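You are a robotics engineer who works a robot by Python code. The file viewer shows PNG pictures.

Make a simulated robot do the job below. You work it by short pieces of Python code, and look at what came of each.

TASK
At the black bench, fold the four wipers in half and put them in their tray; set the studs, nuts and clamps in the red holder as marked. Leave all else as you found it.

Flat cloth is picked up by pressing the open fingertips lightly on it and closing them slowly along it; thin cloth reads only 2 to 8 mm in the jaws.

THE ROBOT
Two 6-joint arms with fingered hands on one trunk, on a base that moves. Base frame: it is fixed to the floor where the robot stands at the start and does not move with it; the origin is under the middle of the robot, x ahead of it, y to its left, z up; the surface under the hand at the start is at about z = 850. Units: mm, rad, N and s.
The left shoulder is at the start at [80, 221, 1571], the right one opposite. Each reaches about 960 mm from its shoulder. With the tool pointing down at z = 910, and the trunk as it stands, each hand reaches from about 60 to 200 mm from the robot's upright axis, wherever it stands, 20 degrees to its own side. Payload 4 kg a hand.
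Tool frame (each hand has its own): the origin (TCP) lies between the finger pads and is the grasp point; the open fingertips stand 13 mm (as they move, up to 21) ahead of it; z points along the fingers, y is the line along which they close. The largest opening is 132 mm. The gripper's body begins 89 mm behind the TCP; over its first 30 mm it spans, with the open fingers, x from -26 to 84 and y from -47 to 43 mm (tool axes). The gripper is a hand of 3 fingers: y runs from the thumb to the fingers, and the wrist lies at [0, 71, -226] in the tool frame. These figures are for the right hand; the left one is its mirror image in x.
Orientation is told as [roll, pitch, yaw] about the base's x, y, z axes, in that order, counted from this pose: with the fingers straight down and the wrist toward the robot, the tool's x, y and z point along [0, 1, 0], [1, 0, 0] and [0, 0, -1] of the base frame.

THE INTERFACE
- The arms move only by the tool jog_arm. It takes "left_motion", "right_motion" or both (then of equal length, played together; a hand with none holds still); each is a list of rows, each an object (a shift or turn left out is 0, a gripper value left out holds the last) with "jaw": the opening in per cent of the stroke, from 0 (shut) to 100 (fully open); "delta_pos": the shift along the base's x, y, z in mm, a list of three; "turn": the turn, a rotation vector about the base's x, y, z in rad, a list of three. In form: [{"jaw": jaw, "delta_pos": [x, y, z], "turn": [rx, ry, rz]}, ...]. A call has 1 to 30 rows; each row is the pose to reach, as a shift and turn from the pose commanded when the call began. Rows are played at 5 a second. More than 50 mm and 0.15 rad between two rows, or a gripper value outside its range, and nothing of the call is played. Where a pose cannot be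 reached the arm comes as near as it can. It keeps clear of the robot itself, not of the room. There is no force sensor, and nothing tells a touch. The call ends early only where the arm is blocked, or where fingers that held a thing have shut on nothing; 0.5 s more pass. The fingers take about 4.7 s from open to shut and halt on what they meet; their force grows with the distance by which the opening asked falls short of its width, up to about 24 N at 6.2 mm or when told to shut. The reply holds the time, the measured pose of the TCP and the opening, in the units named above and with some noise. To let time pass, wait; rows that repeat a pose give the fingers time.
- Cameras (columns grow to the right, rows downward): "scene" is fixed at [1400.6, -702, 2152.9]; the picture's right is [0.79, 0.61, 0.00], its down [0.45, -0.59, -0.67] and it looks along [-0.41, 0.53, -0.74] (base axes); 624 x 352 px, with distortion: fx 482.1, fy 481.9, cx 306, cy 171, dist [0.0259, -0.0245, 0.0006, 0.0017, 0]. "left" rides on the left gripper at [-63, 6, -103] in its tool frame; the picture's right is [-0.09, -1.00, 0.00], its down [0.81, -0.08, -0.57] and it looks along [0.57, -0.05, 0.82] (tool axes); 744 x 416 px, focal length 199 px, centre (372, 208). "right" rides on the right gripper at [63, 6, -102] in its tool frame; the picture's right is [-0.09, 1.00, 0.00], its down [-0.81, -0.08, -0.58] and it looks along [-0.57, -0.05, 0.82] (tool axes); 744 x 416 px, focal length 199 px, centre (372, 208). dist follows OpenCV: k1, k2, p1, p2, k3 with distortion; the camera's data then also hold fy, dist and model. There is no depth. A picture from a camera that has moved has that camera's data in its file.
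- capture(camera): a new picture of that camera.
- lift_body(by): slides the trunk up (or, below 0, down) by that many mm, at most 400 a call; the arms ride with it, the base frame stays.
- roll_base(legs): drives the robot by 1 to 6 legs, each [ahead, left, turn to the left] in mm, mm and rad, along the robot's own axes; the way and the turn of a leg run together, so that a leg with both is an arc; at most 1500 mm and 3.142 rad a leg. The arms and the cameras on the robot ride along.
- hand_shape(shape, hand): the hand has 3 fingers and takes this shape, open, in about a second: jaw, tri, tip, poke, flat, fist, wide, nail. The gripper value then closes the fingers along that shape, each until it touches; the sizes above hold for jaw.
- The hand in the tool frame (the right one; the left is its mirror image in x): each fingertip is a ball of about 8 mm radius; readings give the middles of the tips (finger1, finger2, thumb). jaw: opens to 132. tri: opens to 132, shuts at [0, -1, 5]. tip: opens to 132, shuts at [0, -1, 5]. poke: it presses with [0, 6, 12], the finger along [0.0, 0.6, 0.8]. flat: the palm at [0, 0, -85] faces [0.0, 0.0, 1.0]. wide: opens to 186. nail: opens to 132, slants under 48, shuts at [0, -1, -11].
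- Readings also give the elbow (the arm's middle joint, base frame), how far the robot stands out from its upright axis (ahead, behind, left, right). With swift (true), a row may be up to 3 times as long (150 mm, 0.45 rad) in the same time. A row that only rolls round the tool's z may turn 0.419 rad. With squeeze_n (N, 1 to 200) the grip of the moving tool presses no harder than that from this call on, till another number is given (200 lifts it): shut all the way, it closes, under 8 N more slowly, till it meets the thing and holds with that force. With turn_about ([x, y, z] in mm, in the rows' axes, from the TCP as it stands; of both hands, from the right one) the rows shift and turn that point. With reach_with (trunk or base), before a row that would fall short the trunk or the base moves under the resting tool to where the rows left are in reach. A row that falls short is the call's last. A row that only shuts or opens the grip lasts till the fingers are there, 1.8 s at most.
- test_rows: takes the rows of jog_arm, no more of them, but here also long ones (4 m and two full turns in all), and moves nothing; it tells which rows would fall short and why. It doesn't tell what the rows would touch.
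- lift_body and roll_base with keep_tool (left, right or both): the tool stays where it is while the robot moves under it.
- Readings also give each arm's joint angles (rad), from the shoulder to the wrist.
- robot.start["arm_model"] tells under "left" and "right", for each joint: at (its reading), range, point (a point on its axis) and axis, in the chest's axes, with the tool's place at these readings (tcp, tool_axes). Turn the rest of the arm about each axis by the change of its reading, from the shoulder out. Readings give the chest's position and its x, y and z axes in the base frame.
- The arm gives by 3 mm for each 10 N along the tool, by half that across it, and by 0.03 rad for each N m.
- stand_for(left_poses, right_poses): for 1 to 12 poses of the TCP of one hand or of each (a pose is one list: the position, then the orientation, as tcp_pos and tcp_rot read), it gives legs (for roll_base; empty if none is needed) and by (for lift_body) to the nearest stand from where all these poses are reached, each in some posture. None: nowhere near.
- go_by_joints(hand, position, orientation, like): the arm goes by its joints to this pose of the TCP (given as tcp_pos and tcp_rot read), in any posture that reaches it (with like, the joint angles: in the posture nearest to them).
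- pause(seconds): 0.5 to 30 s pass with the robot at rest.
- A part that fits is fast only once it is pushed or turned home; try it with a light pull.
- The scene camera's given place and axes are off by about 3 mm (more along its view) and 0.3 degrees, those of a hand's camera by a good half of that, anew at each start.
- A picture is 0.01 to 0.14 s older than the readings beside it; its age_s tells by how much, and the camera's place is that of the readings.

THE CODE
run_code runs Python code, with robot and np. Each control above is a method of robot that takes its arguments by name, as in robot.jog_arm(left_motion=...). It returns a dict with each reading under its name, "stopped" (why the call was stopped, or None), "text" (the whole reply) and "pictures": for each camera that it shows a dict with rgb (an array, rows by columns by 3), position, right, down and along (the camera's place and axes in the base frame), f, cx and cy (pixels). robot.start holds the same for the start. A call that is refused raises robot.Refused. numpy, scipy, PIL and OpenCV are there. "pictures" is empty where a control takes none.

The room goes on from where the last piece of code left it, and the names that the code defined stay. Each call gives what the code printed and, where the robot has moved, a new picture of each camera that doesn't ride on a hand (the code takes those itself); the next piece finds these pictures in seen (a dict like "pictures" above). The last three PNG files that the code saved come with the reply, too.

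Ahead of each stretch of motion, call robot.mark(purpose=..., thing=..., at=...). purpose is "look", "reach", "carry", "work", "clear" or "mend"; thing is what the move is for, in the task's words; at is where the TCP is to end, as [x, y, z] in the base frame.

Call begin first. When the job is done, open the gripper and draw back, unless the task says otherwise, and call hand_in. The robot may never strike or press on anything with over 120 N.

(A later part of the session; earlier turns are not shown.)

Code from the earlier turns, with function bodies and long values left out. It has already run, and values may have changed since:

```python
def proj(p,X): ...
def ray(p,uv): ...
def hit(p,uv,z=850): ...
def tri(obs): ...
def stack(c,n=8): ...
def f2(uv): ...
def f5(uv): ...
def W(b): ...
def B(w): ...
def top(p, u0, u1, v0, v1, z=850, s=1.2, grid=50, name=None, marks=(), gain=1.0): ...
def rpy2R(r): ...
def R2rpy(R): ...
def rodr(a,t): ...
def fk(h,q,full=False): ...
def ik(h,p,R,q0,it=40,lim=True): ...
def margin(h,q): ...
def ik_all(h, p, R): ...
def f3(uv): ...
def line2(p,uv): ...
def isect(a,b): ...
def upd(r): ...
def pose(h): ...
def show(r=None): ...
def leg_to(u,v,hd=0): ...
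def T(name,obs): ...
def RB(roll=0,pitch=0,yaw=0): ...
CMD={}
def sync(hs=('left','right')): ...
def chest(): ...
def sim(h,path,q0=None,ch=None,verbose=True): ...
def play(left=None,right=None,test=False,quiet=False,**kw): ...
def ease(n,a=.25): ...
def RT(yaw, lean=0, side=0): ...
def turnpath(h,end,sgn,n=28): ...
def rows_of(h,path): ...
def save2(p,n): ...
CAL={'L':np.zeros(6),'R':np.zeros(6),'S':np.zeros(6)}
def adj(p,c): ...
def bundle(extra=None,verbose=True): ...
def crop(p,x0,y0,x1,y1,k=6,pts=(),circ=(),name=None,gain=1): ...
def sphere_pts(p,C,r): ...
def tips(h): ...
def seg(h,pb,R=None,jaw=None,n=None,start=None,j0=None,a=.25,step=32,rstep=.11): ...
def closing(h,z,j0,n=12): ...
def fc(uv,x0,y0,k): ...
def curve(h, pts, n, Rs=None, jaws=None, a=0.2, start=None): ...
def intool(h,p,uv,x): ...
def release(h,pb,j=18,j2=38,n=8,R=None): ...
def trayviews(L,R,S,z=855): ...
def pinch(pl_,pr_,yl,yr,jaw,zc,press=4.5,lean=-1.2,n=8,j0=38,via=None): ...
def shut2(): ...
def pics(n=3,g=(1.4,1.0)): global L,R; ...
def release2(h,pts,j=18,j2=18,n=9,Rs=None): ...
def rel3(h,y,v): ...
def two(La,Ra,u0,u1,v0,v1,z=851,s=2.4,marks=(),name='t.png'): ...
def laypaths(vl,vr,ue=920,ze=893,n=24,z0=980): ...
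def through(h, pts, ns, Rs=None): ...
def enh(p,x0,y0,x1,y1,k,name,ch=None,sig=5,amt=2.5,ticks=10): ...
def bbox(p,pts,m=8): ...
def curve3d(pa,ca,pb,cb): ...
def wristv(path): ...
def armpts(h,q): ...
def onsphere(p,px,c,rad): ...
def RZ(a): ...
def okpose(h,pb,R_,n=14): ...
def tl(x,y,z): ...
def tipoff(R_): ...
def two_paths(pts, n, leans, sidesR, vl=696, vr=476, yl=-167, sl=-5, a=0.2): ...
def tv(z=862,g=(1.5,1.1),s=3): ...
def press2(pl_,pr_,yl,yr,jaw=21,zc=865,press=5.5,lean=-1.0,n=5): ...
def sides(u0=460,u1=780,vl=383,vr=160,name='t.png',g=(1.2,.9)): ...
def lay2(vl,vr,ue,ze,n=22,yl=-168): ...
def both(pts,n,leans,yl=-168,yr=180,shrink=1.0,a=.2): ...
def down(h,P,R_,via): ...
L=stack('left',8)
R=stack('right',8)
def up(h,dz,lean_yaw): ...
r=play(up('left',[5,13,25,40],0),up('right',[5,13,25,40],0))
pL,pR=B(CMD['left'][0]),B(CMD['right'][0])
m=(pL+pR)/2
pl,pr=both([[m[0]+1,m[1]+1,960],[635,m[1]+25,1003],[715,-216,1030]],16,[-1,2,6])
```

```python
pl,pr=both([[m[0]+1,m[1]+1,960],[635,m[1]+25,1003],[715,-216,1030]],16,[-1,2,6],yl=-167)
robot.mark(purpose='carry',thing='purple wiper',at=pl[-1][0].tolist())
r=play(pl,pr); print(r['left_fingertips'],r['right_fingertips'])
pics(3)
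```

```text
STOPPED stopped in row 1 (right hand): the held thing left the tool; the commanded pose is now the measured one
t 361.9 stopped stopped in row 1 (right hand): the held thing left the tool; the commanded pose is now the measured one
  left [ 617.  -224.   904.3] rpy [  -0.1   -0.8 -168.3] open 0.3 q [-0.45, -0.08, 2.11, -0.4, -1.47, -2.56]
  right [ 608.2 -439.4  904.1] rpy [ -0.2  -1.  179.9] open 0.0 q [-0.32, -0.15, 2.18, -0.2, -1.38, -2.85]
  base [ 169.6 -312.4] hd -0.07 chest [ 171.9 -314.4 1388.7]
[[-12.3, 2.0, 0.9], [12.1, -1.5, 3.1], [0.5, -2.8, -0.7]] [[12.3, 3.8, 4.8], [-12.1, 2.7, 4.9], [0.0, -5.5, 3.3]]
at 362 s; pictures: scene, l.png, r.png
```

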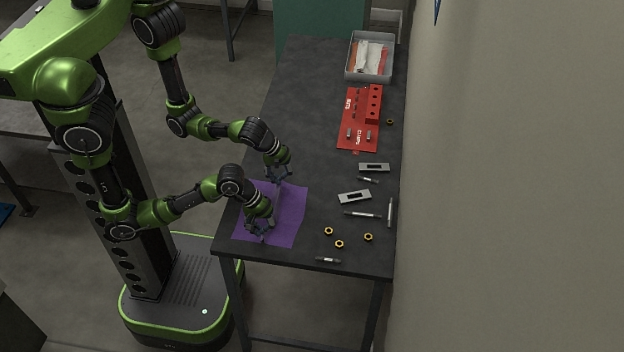

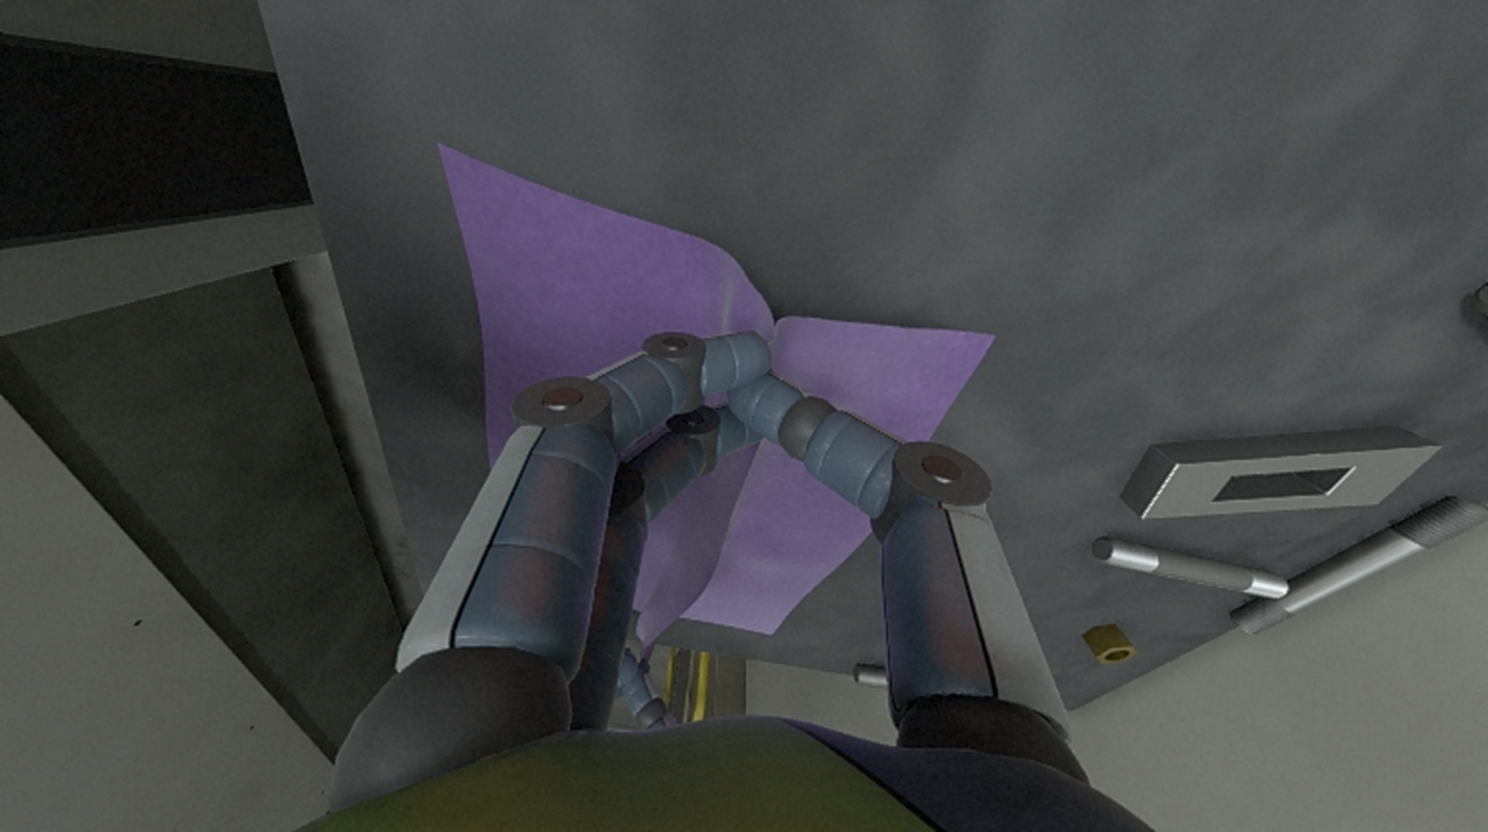

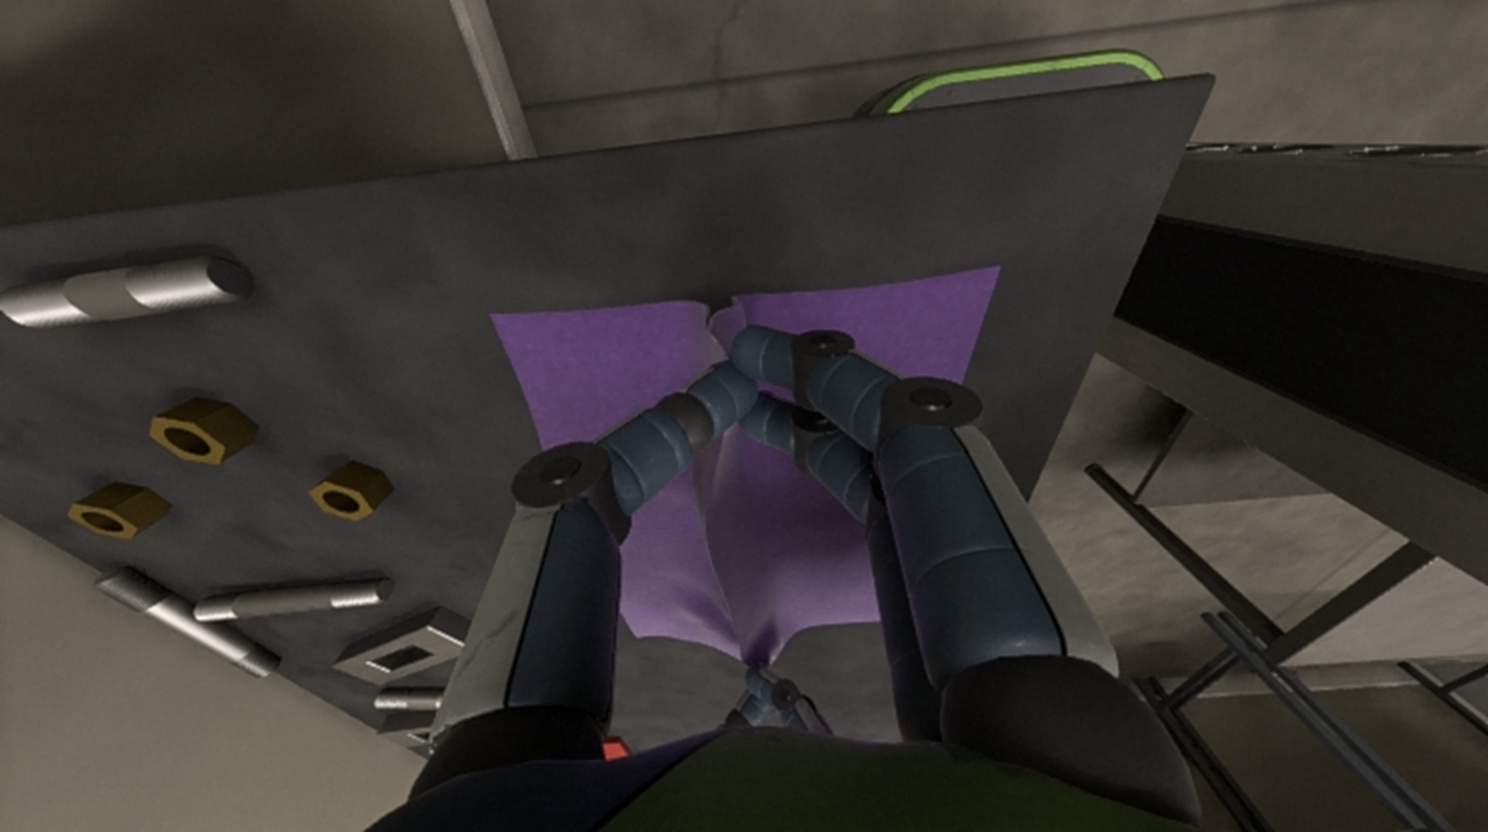

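```python
L=stack('left',10);R=stack('right',10)
enh(L,280,270,370,370,10,'l.png');enh(R,310,130,430,260,8,'r.png');enh(R,320,290,430,370,10,'t.png')
print(r['text'])
```

```text
time: 361.9
left_tcp_pos: [650.3, 89.6, 904.3]
left_tcp_rot: [-0.002, -0.014, -2.452]
left_opening: 0.3
left_shape: tip
left_fingertips: [[-12.3, 2.0, 0.9], [12.1, -1.5, 3.1], [0.5, -2.8, -0.7]]
left_joint angles: [-0.449, -0.075, 0.0, 2.112, -0.4, -1.47, -2.564]
left_elbow: [275.0, 34.0, 1012.0]
right_tcp_pos: [742.9, -105.0, 904.1]
right_tcp_rot: [-0.004, -0.017, -2.658]
right_opening: 0.0
right_shape: jaw
right_fingertips: [[12.3, 3.8, 4.8], [-12.1, 2.7, 4.9], [0.0, -5.5, 3.3]]
right_joint angles: [-0.319, -0.147, 0.0, 2.182, -0.201, -1.382, -2.85]
right_elbow: [458.0, -369.0, 1012.0]
left joints allow a turn about the tool's z of: [0.349, -0.873]
right joints allow a turn about the tool's z of: [1.222, 0.0]
trunk travel left (down, up): [-641.0, 199.0]
robot x, y, heading: [295.7, -197.3, 0.484]
stands out: [500.0, 290.0, 320.0, 310.0]
chest position: [298.7, -197.9, 1388.7]
chest axes: [[0.8854, 0.4648, -0.0014], [-0.4648, 0.8854, 0.0001], [0.0013, 0.0006, 1.0]]
stopped in row 1 (right hand): the held thing left the tool; the commanded pose is now the measured one
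at 362 s; pictures: l.png, r.png, t.png
```

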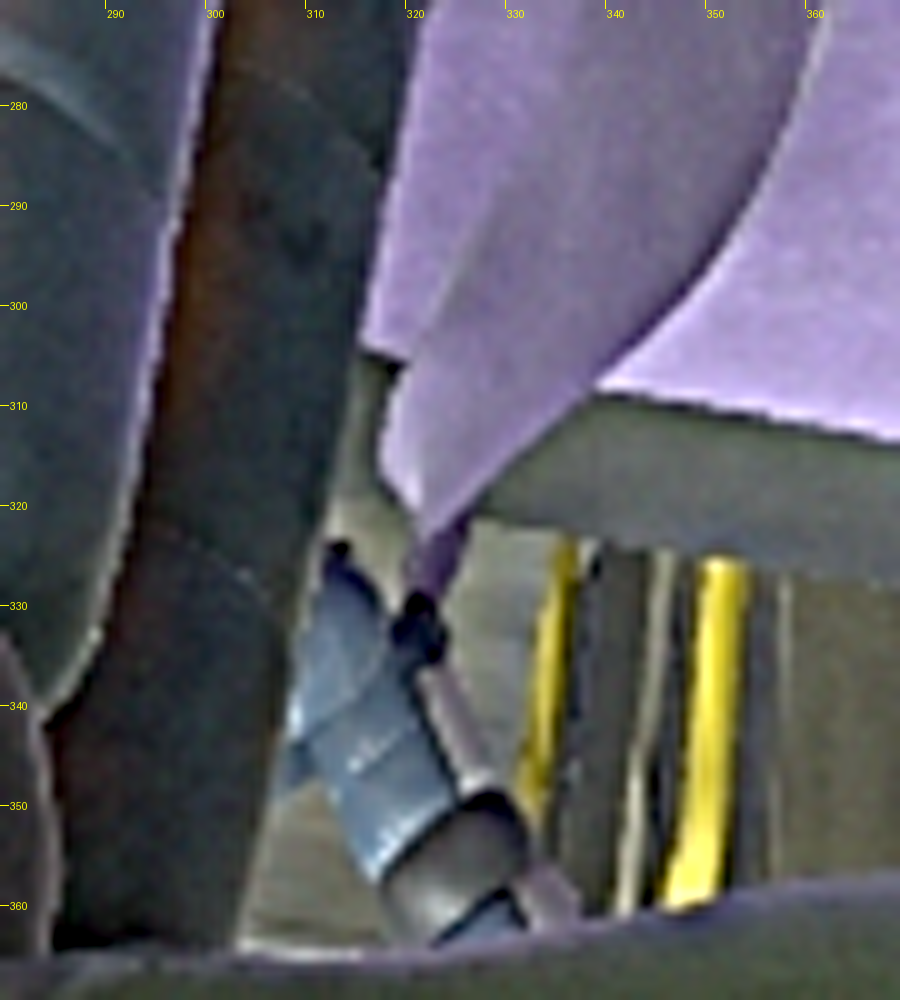

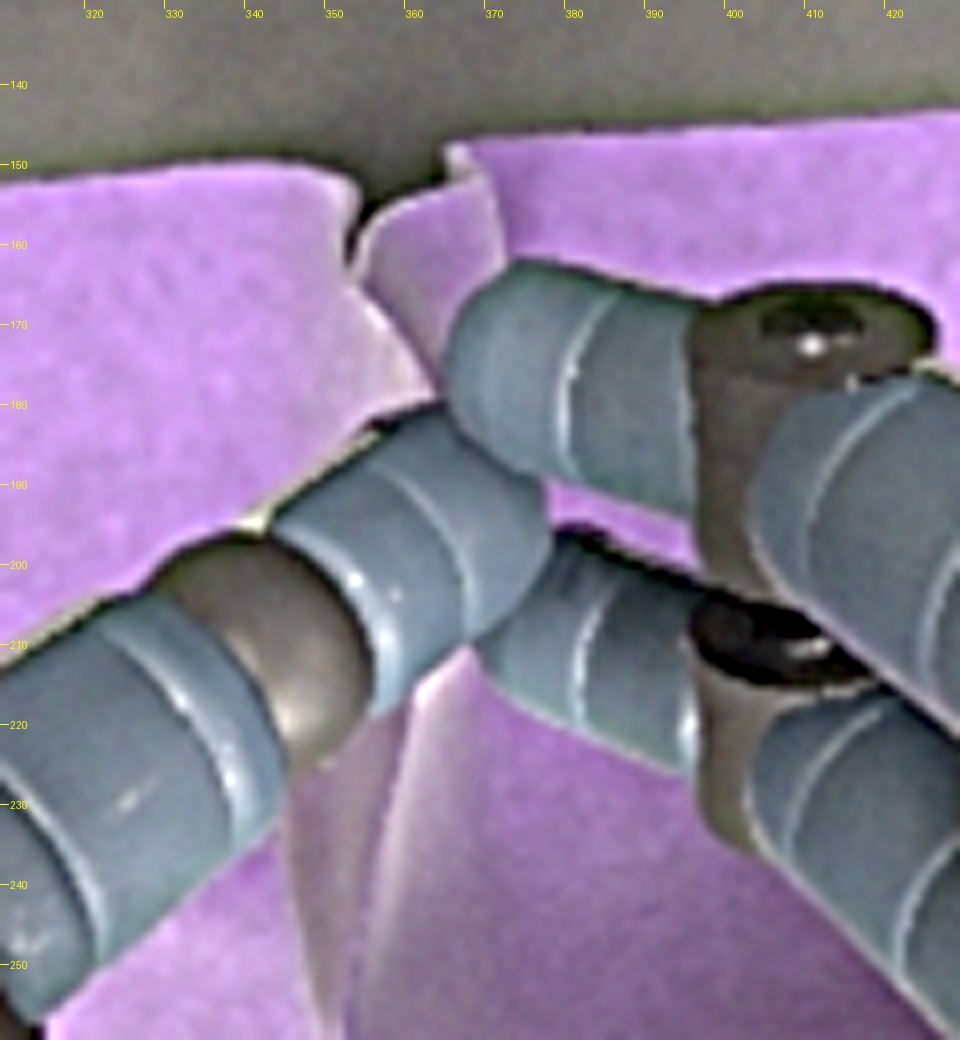

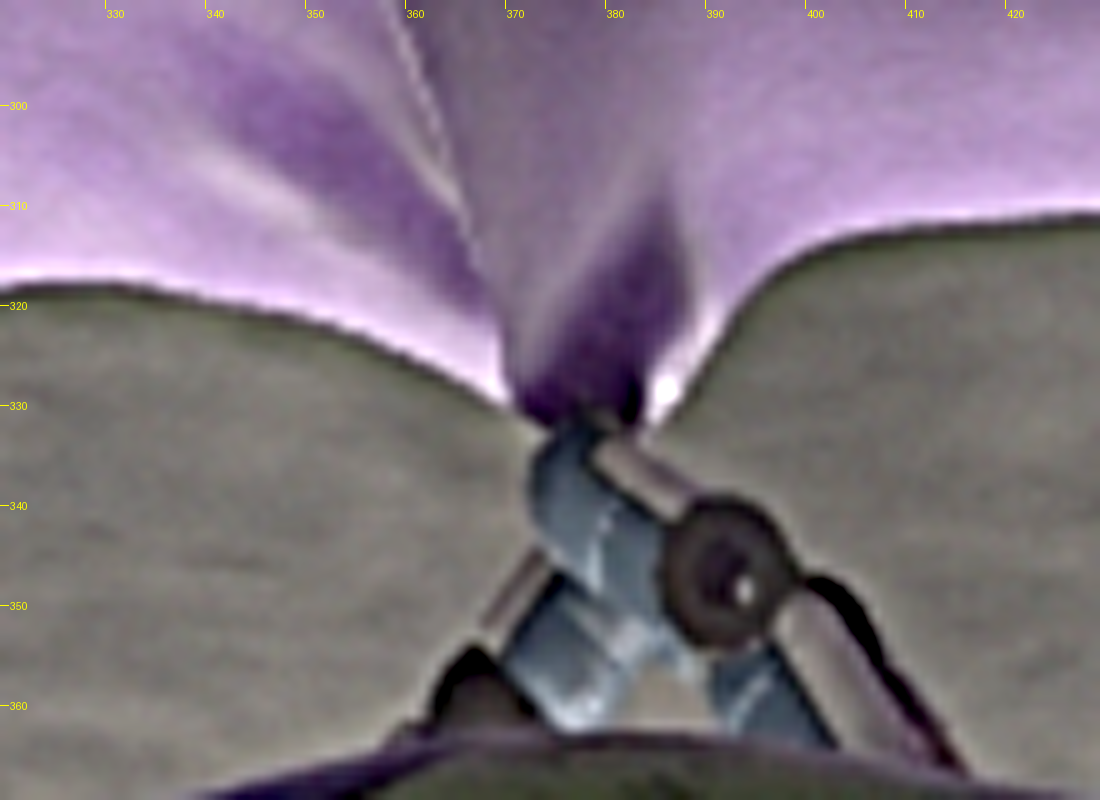

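```python
def up(h,dz):
    p,R_=CMD[h]; return [(p+np.array([0,0,d]),R_,None) for d in dz]
robot.mark(purpose='carry',thing='purple wiper',at=W([715,-109,1030]).tolist())
r=play(up('left',[5,14,25]),up('right',[5,14,25])); print(r['left_fingertips'],r['right_fingertips'])
L=stack('left',6);R=stack('right',6)
enh(L,250,230,420,370,6,'l.png');enh(R,280,110,460,370,4,'r.png')
```

```text
t 363.0 stopped None
  left [ 616.8 -224.   929.4] rpy [  -0.1   -0.8 -168.3] open 0.3 q [-0.45, -0.05, 2.16, -0.4, -1.54, -2.59]
  right [ 608.  -439.1  929. ] rpy [ -0.1  -1.  179.9] open 0.0 q [-0.32, -0.12, 2.23, -0.2, -1.46, -2.87]
  base [ 169.6 -312.5] hd -0.07 chest [ 172.  -314.3 1388.6]
[[-12.3, 2.0, 0.9], [12.1, -1.5, 3.1], [0.5, -2.8, -0.7]] [[12.2, 2.9, 5.1], [-12.5, 3.3, 3.7], [0.0, -5.5, 3.3]]
at 363 s; pictures: scene, l.png, r.png
```

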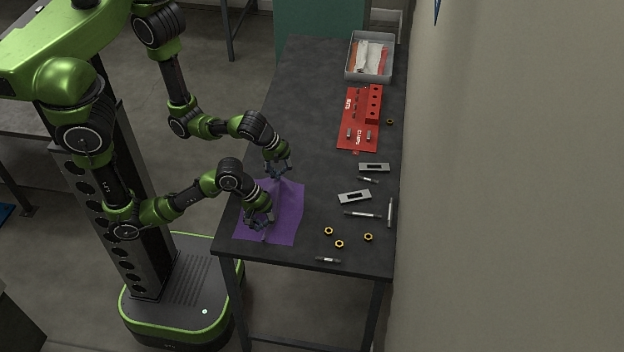

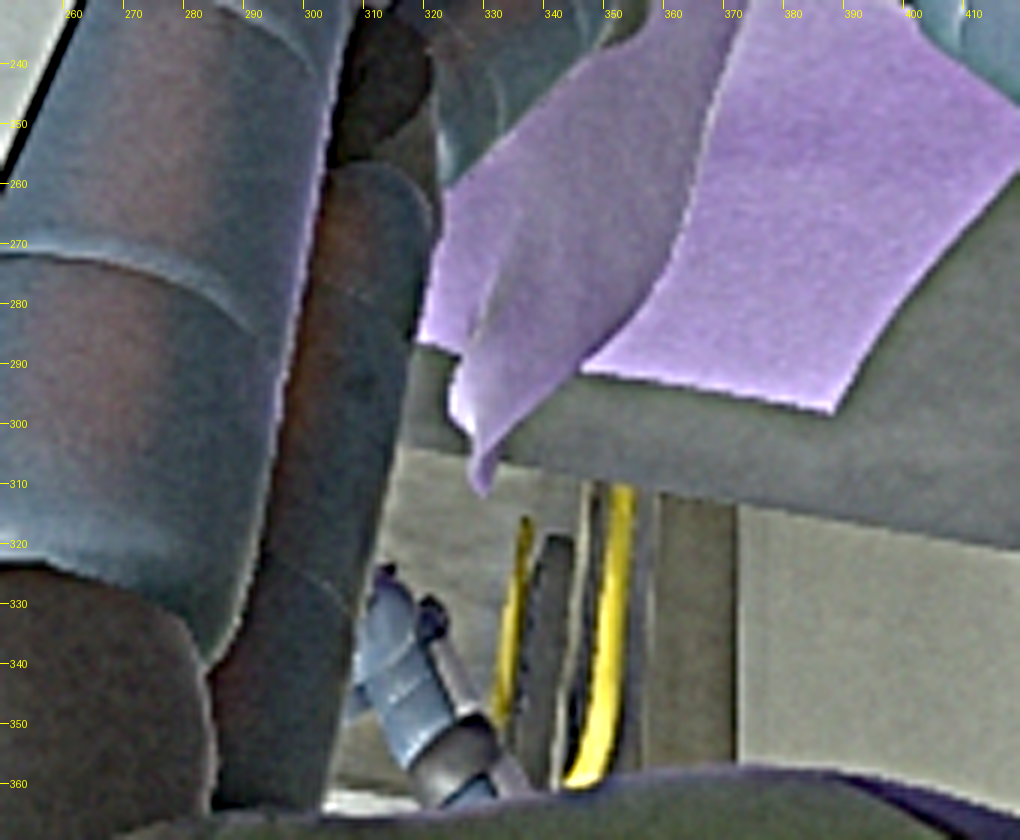

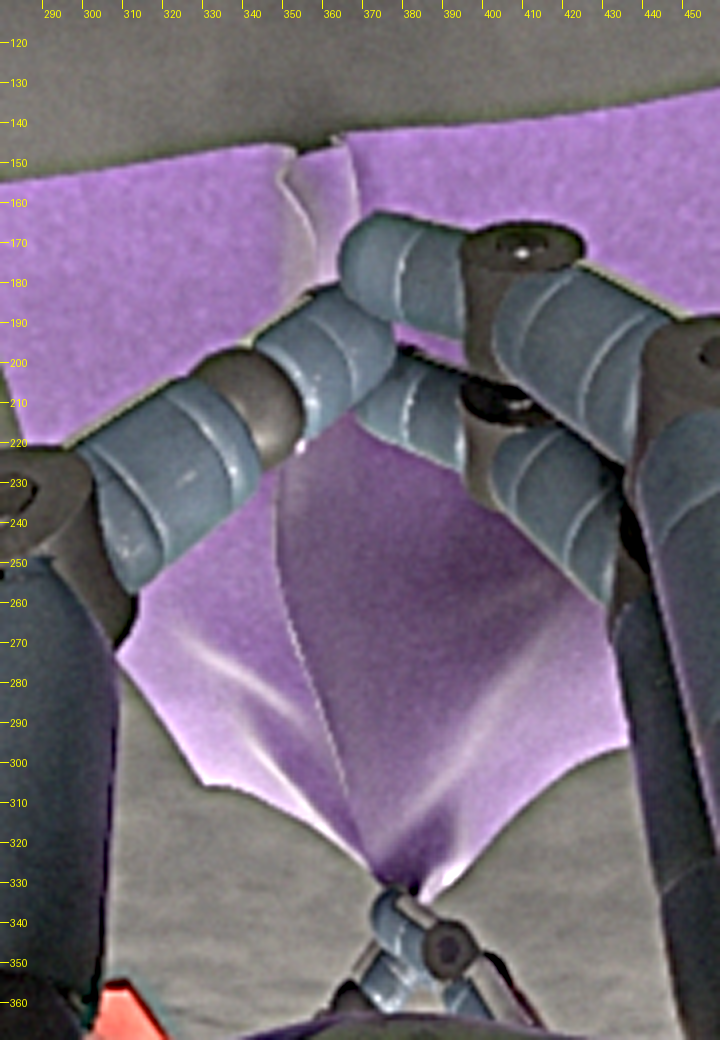

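```python
robot.mark(purpose='mend',thing='purple wiper',at=W([609,-432,878]).tolist())
pr=[(W([608.3,-438,926]),RT(180,-1),32),(W([608.5,-437,920]),RT(180,-1),32),(W([608.6,-436,915]),RT(180,-1),32)]
r=play(None,pr); print(r['left_fingertips'],r['right_fingertips'])
L=stack('left',8);R=stack('right',8)
enh(L,270,230,400,370,7,'l.png');enh(R,300,110,440,340,5,'r.png')
```

```text
t 364.1 stopped None
  left [ 616.8 -224.3  929.3] rpy [  -0.1   -0.8 -168.3] open 0.3 q [-0.45, -0.05, 2.16, -0.4, -1.54, -2.59]
  right [ 608.6 -436.3  914.8] rpy [ -0.1  -1.1 179.9] open 41.1 q [-0.33, -0.13, 2.2, -0.21, -1.42, -2.85]
  base [ 169.6 -312.5] hd -0.07 chest [ 171.9 -314.5 1388.6]
[[-12.3, 2.0, 0.9], [12.1, -1.5, 3.1], [0.5, -2.8, -0.7]] [[11.9, 28.6, 5.8], [-11.7, 28.5, 4.5], [0.3, -29.8, 3.4]]
at 364 s; pictures: scene, l.png, r.png
```

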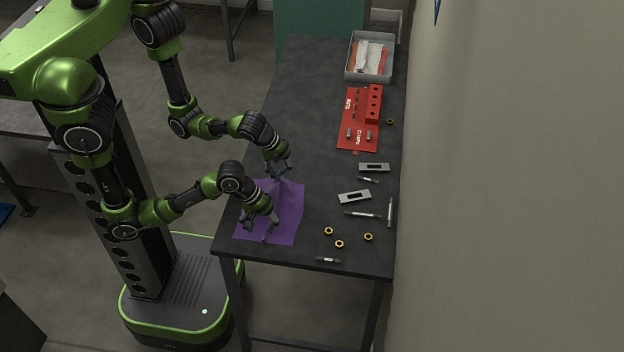

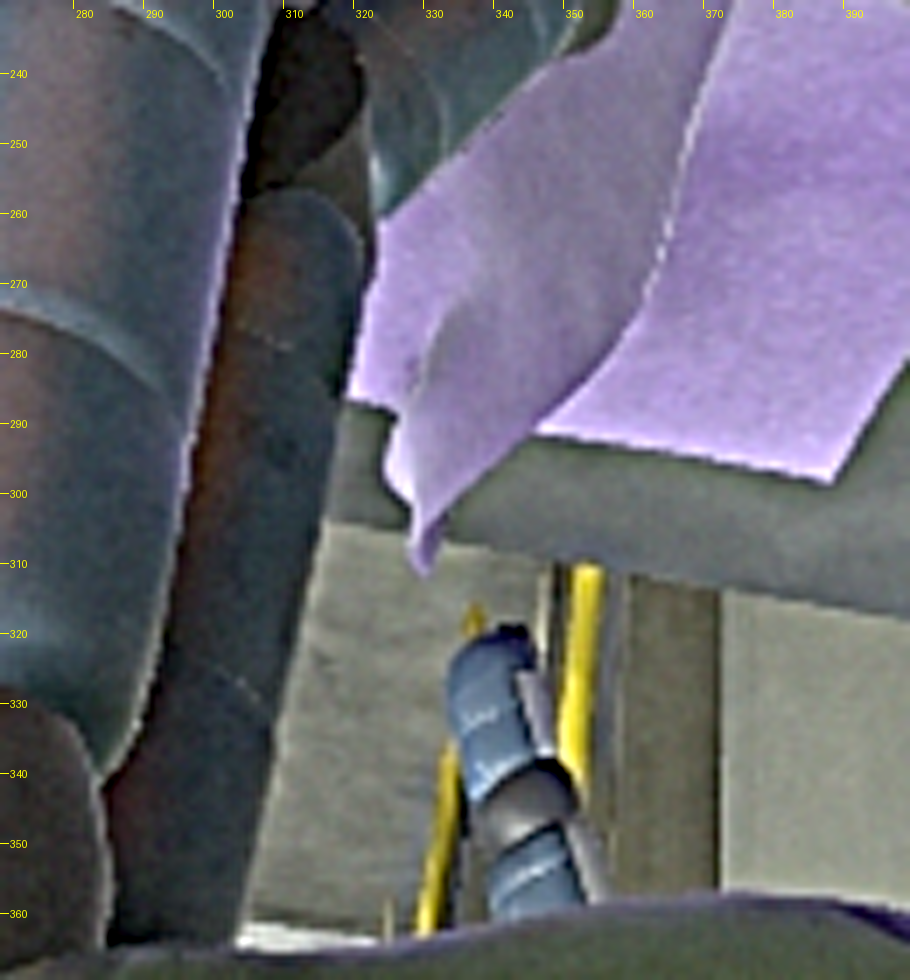

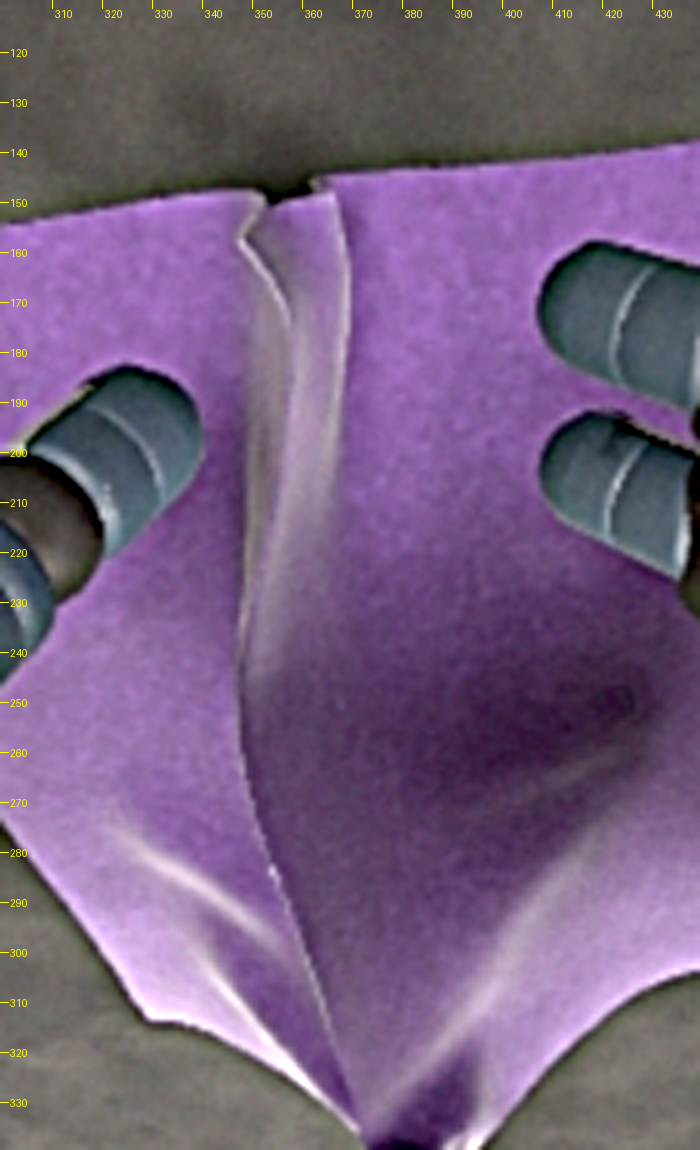

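```python
La,Ra=adj(L,CAL['L']),adj(R,CAL['R'])
for q in [(358,174),(357.5,185),(356,200),(347.5,157)]:
    T(str(q),[(La,(330,311.5)),(Ra,q)])
for z in (870,880,890): print(z,[B(hit(Ra,q,z)).round(0).tolist() for q in [(347.5,157),(358,174),(356,200),(352,225),(348,250),(352,280),(368,165)]])
for q in [(352,225),(348,250),(352,280)]:
    for ql in [(340,295),(350,287),(362,272),(366,255)]:
        X,e=tri([(La,ql),(Ra,q)]); 
        if np.abs(e).max()<4: print(q,ql,B(X),e)
```

```text
(358, 174) [ 619.8 -440.3  889.8] [[-1.6, -0.5], [-3.3, 0.6]]
(357.5, 185) [ 620.1 -433.6  893.3] [[-1.1, -0.3], [-2.1, 0.4]]
(356, 200) [ 620.8 -424.5  898.1] [[-0.0, -0.0], [-0.0, 0.0]]
(347.5, 157) [ 623.3 -451.3  884.4] [[0.2, 0.1], [0.3, -0.1]]
870 [[626.0, -446.0, 870.0], [620.0, -431.0, 870.0], [625.0, -407.0, 870.0], [633.0, -379.0, 870.0], [642.0, -346.0, 870.0], [646.0, -294.0, 870.0], [611.0, -438.0, 870.0]]
880 [[624.0, -450.0, 880.0], [619.0, -436.0, 880.0], [623.0, -413.0, 880.0], [631.0, -387.0, 880.0], [640.0, -356.0, 880.0], [643.0, -308.0, 880.0], [610.0, -442.0, 880.0]]
890 [[623.0, -453.0, 890.0], [617.0, -441.0, 890.0], [622.0, -419.0, 890.0], [629.0, -395.0, 890.0], [637.0, -367.0, 890.0], [640.0, -322.0, 890.0], [610.0, -446.0, 890.0]]
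(352, 225) (340, 295) [ 627.7 -396.2  890.7] [array([0.6, 0.2]), array([ 1. , -0.2])]
(352, 225) (350, 287) [ 633.7 -388.1  881.8] [array([-2.4, -0.9]), array([-3.6,  0.9])]
(348, 250) (350, 287) [ 634.9 -371.   894.1] [array([0.7, 0.3]), array([ 1. , -0.3])]
(348, 250) (362, 272) [ 641.6 -356.2  880.7] [array([-1.7, -0.8]), array([-2.2,  0.6])]
(348, 250) (366, 255) [ 643.5 -342.   866.7] [array([-0.4, -0.2]), array([-0.5,  0.1])]
(352, 280) (350, 287) [ 632.5 -349.2  909. ] [array([1.9, 0.9]), array([ 2.5, -0.7])]
(352, 280) (362, 272) [ 638.2 -333.8  898.7] [array([-0.4, -0.2]), array([-0.4,  0.1])]
(352, 280) (366, 255) [ 639.5 -319.5  888. ] [array([1. , 0.5]), array([ 1.1, -0.3])]
at 364 s; pictures: none, as the robot has not moved
```

```python
robot.mark(purpose='mend',thing='purple wiper',at=W([619.5,-433,881]).tolist())
pr=curve('right',[[616,-434,900],[619.3,-433,881]],5,Rs=[RT(180,-1)]*2,jaws=[32,28,22])
p,R_=CMD['left']; pl=[(p+np.array([0,0,d]),R_,20) for d in (0,0,-1,-3,-6)]
r=play(pl,pr); print(r['left_fingertips'],r['right_fingertips'])
L=stack('left',8);R=stack('right',8)
enh(L,290,110,450,370,4,'l.png');enh(R,300,110,440,370,4,'r.png')
```

```text
t 365.5 stopped None
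  left [ 616.9 -223.7  923.2] rpy [  -0.1   -0.8 -168.3] open 25.8 q [-0.45, -0.06, 2.15, -0.4, -1.52, -2.59]
  right [ 619.3 -433.   880.7] rpy [ -0.2  -1.  179.8] open 26.9 q [-0.33, -0.13, 2.1, -0.21, -1.31, -2.83]
  base [ 169.6 -312.5] hd -0.07 chest [ 171.9 -314.4 1388.6]
[[-12.4, 20.3, 4.8], [12.0, 20.7, 4.7], [0.4, -23.2, 4.5]] [[12.3, 21.8, 4.9], [-11.6, 22.2, 5.4], [-0.1, -21.2, 4.0]]
at 366 s; pictures: scene, l.png, r.png
```

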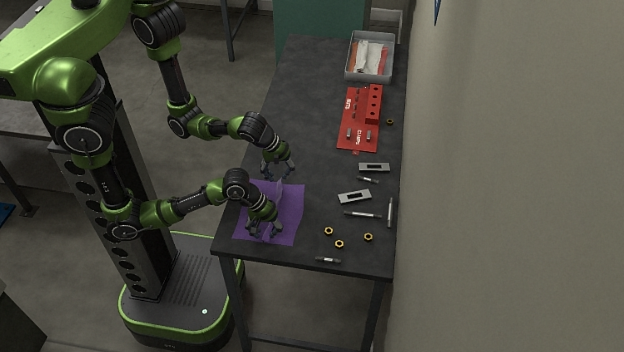

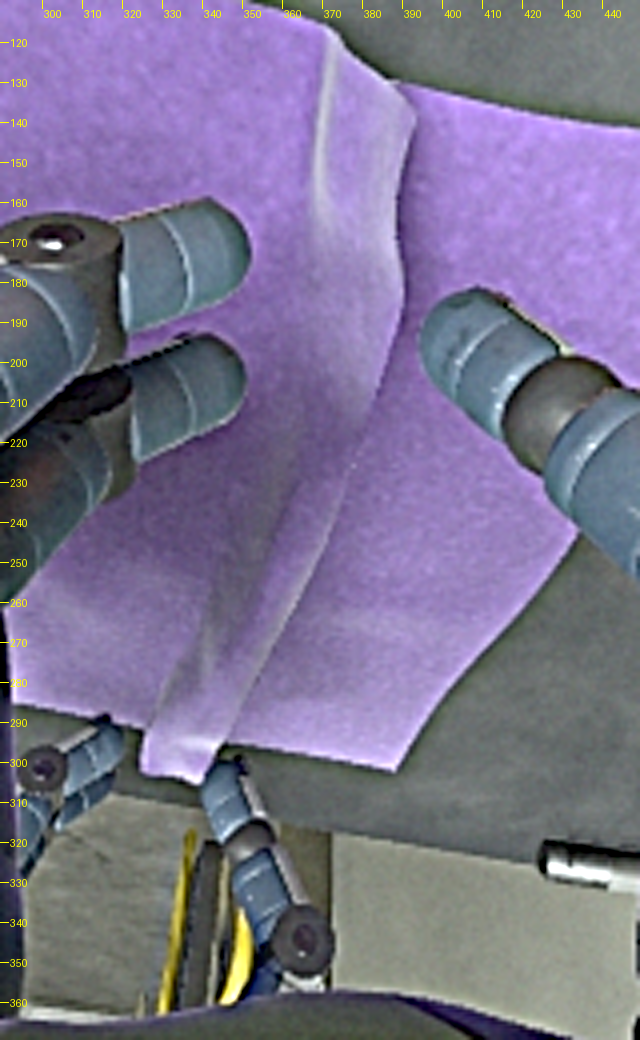

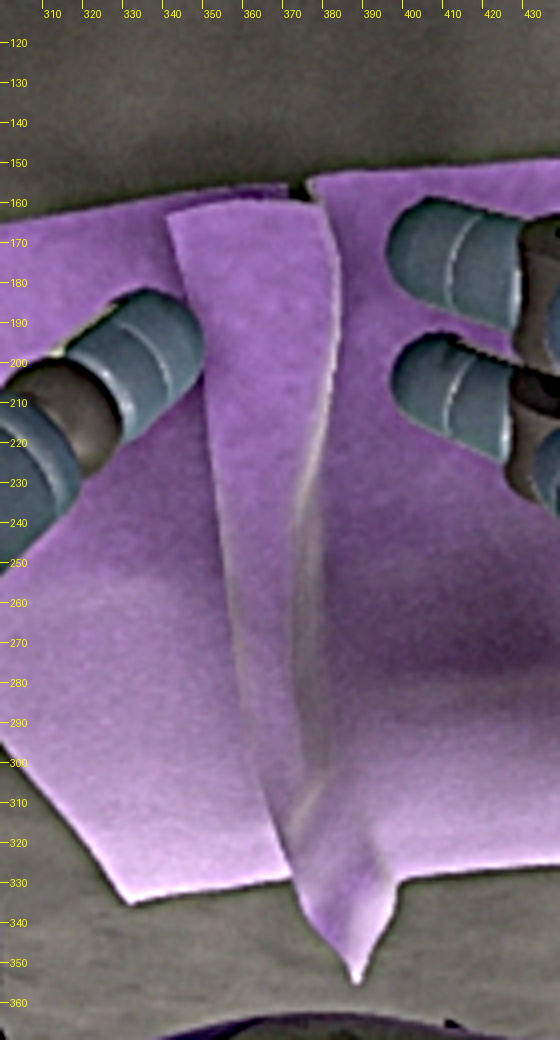

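```python
La,Ra=adj(L,CAL['L']),adj(R,CAL['R'])
S=stack('scene',10); Sa=adj(S,CAL['S'])
enh(S,225,160,320,255,10,'s.png')
enh(L,310,100,430,320,6,'l.png');enh(R,320,140,430,370,6,'r.png')
T('right end far',[(La,(340,305)),(Ra,(341.5,163))])
T('right end near',[(La,(324.5,302)),(Ra,(380,160))])
for q in [(394,138),(388,160),(390,183),(383,208),(372,117),(369,150)]:
    T(str(q),[(La,q),(Ra,(388.7,355))])
```

```text
right end far [ 635.9 -450.5  866.3] [[0.2, 0.1], [0.5, -0.1]]
right end near [ 612.5 -449.9  866.1] [[0.0, 0.0], [0.1, -0.0]]
(394, 138) [ 622.1 -196.1  883.4] [[-1.5, -0.5], [-0.8, 0.2]]
(388, 160) [ 622.2 -210.7  888.3] [[-2.0, -0.7], [-1.2, 0.3]]
(390, 183) [ 625.2 -224.8  893.9] [[-6.3, -2.1], [-4.0, 1.4]]
(383, 208) [ 625.3 -243.4  900.2] [[-6.8, -2.3], [-4.8, 1.7]]
(372, 117) [ 612.9 -188.3  880.3] [[11.5, 4.1], [6.3, -0.6]]
(369, 150) [ 614.7 -208.4  886.9] [[8.1, 2.7], [4.9, -0.7]]
at 366 s; pictures: s.png, l.png, r.png
```

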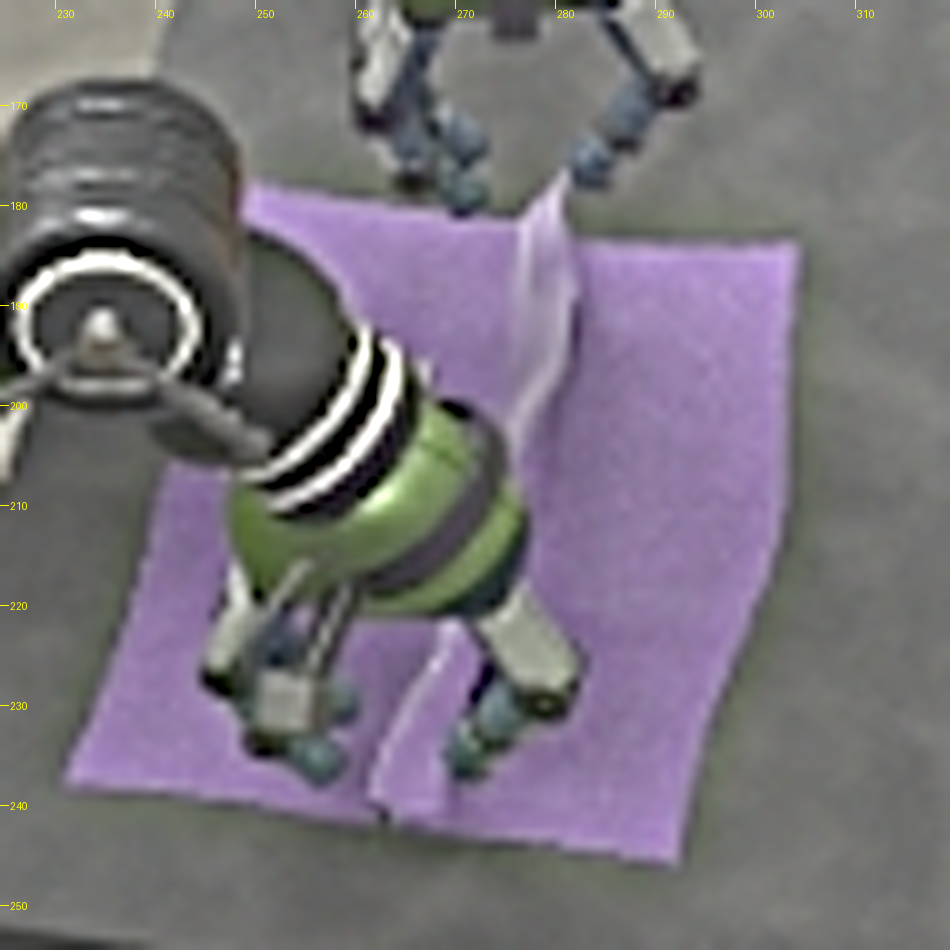

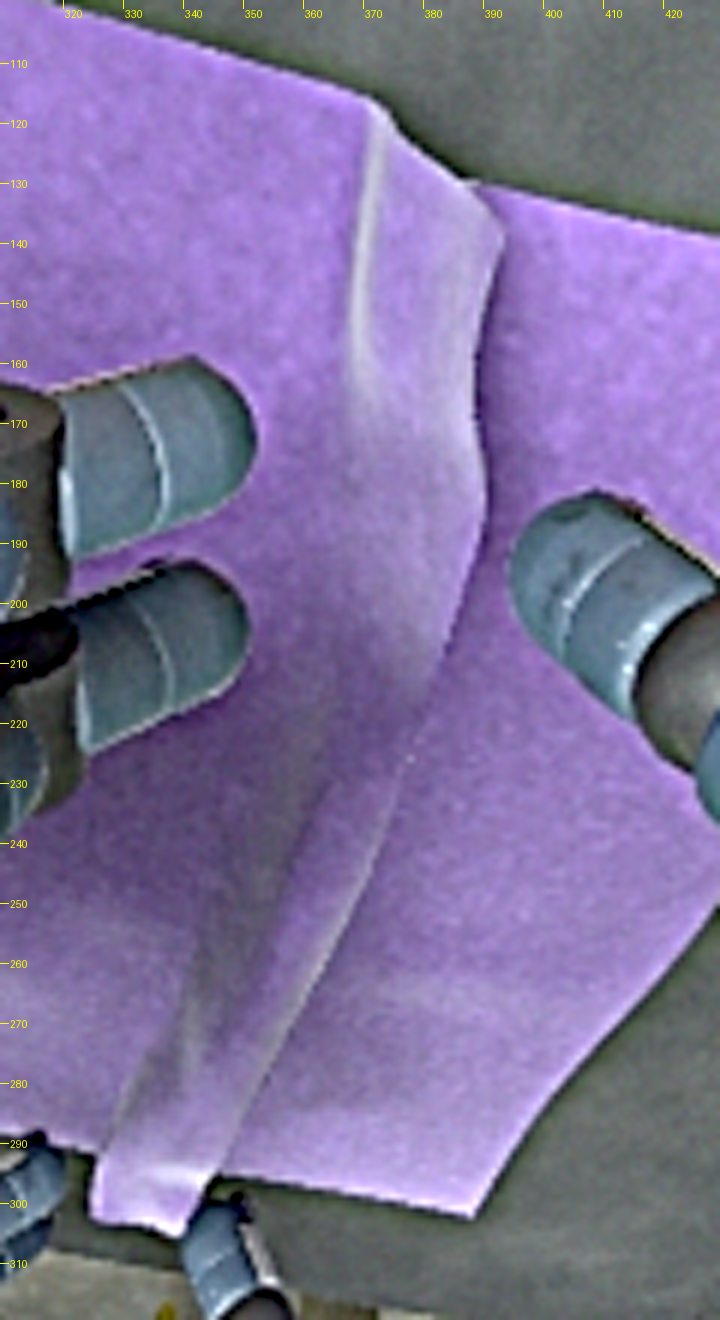

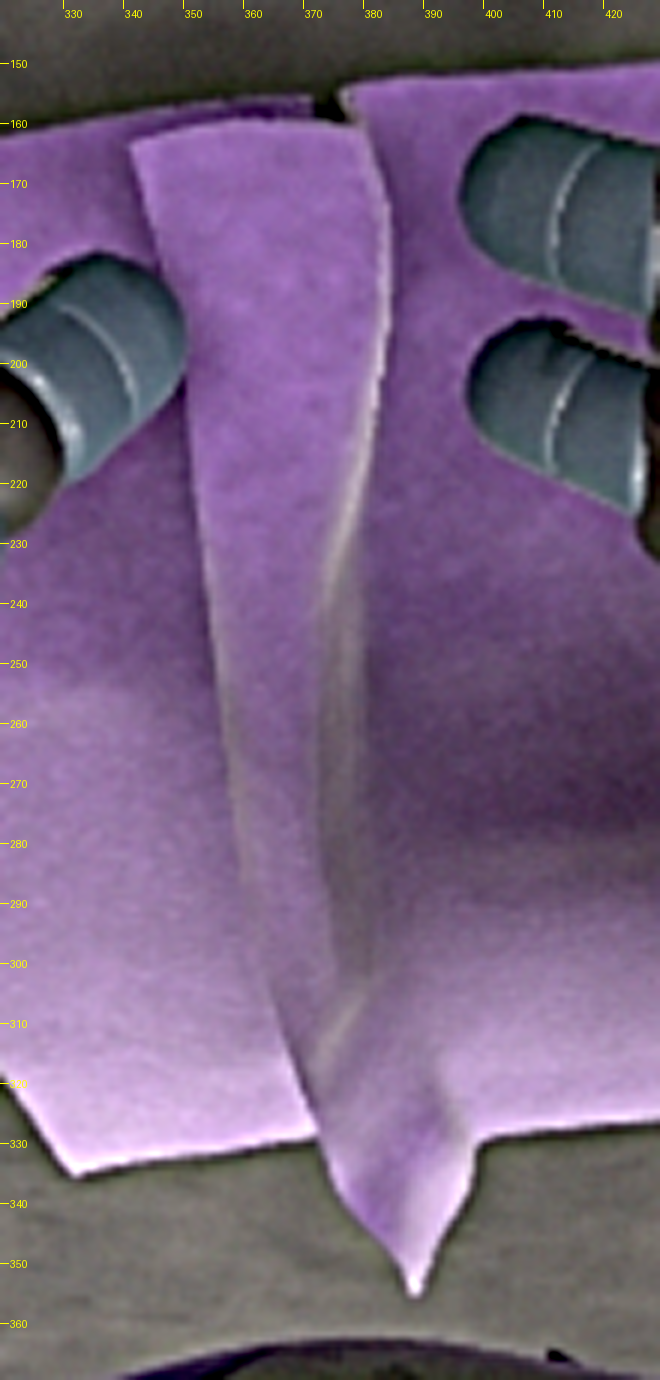

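```python
sides(460,780,-222,-438)
top(Sa,460,780,-500,-160,z=852,s=3,grid=20,name='s.png',gain=1.3)
crop(L,0,0,744,416,k=2,name='l.png',gain=1.4)
```

```text
at 366 s; pictures: t.png, s.png, l.png
```

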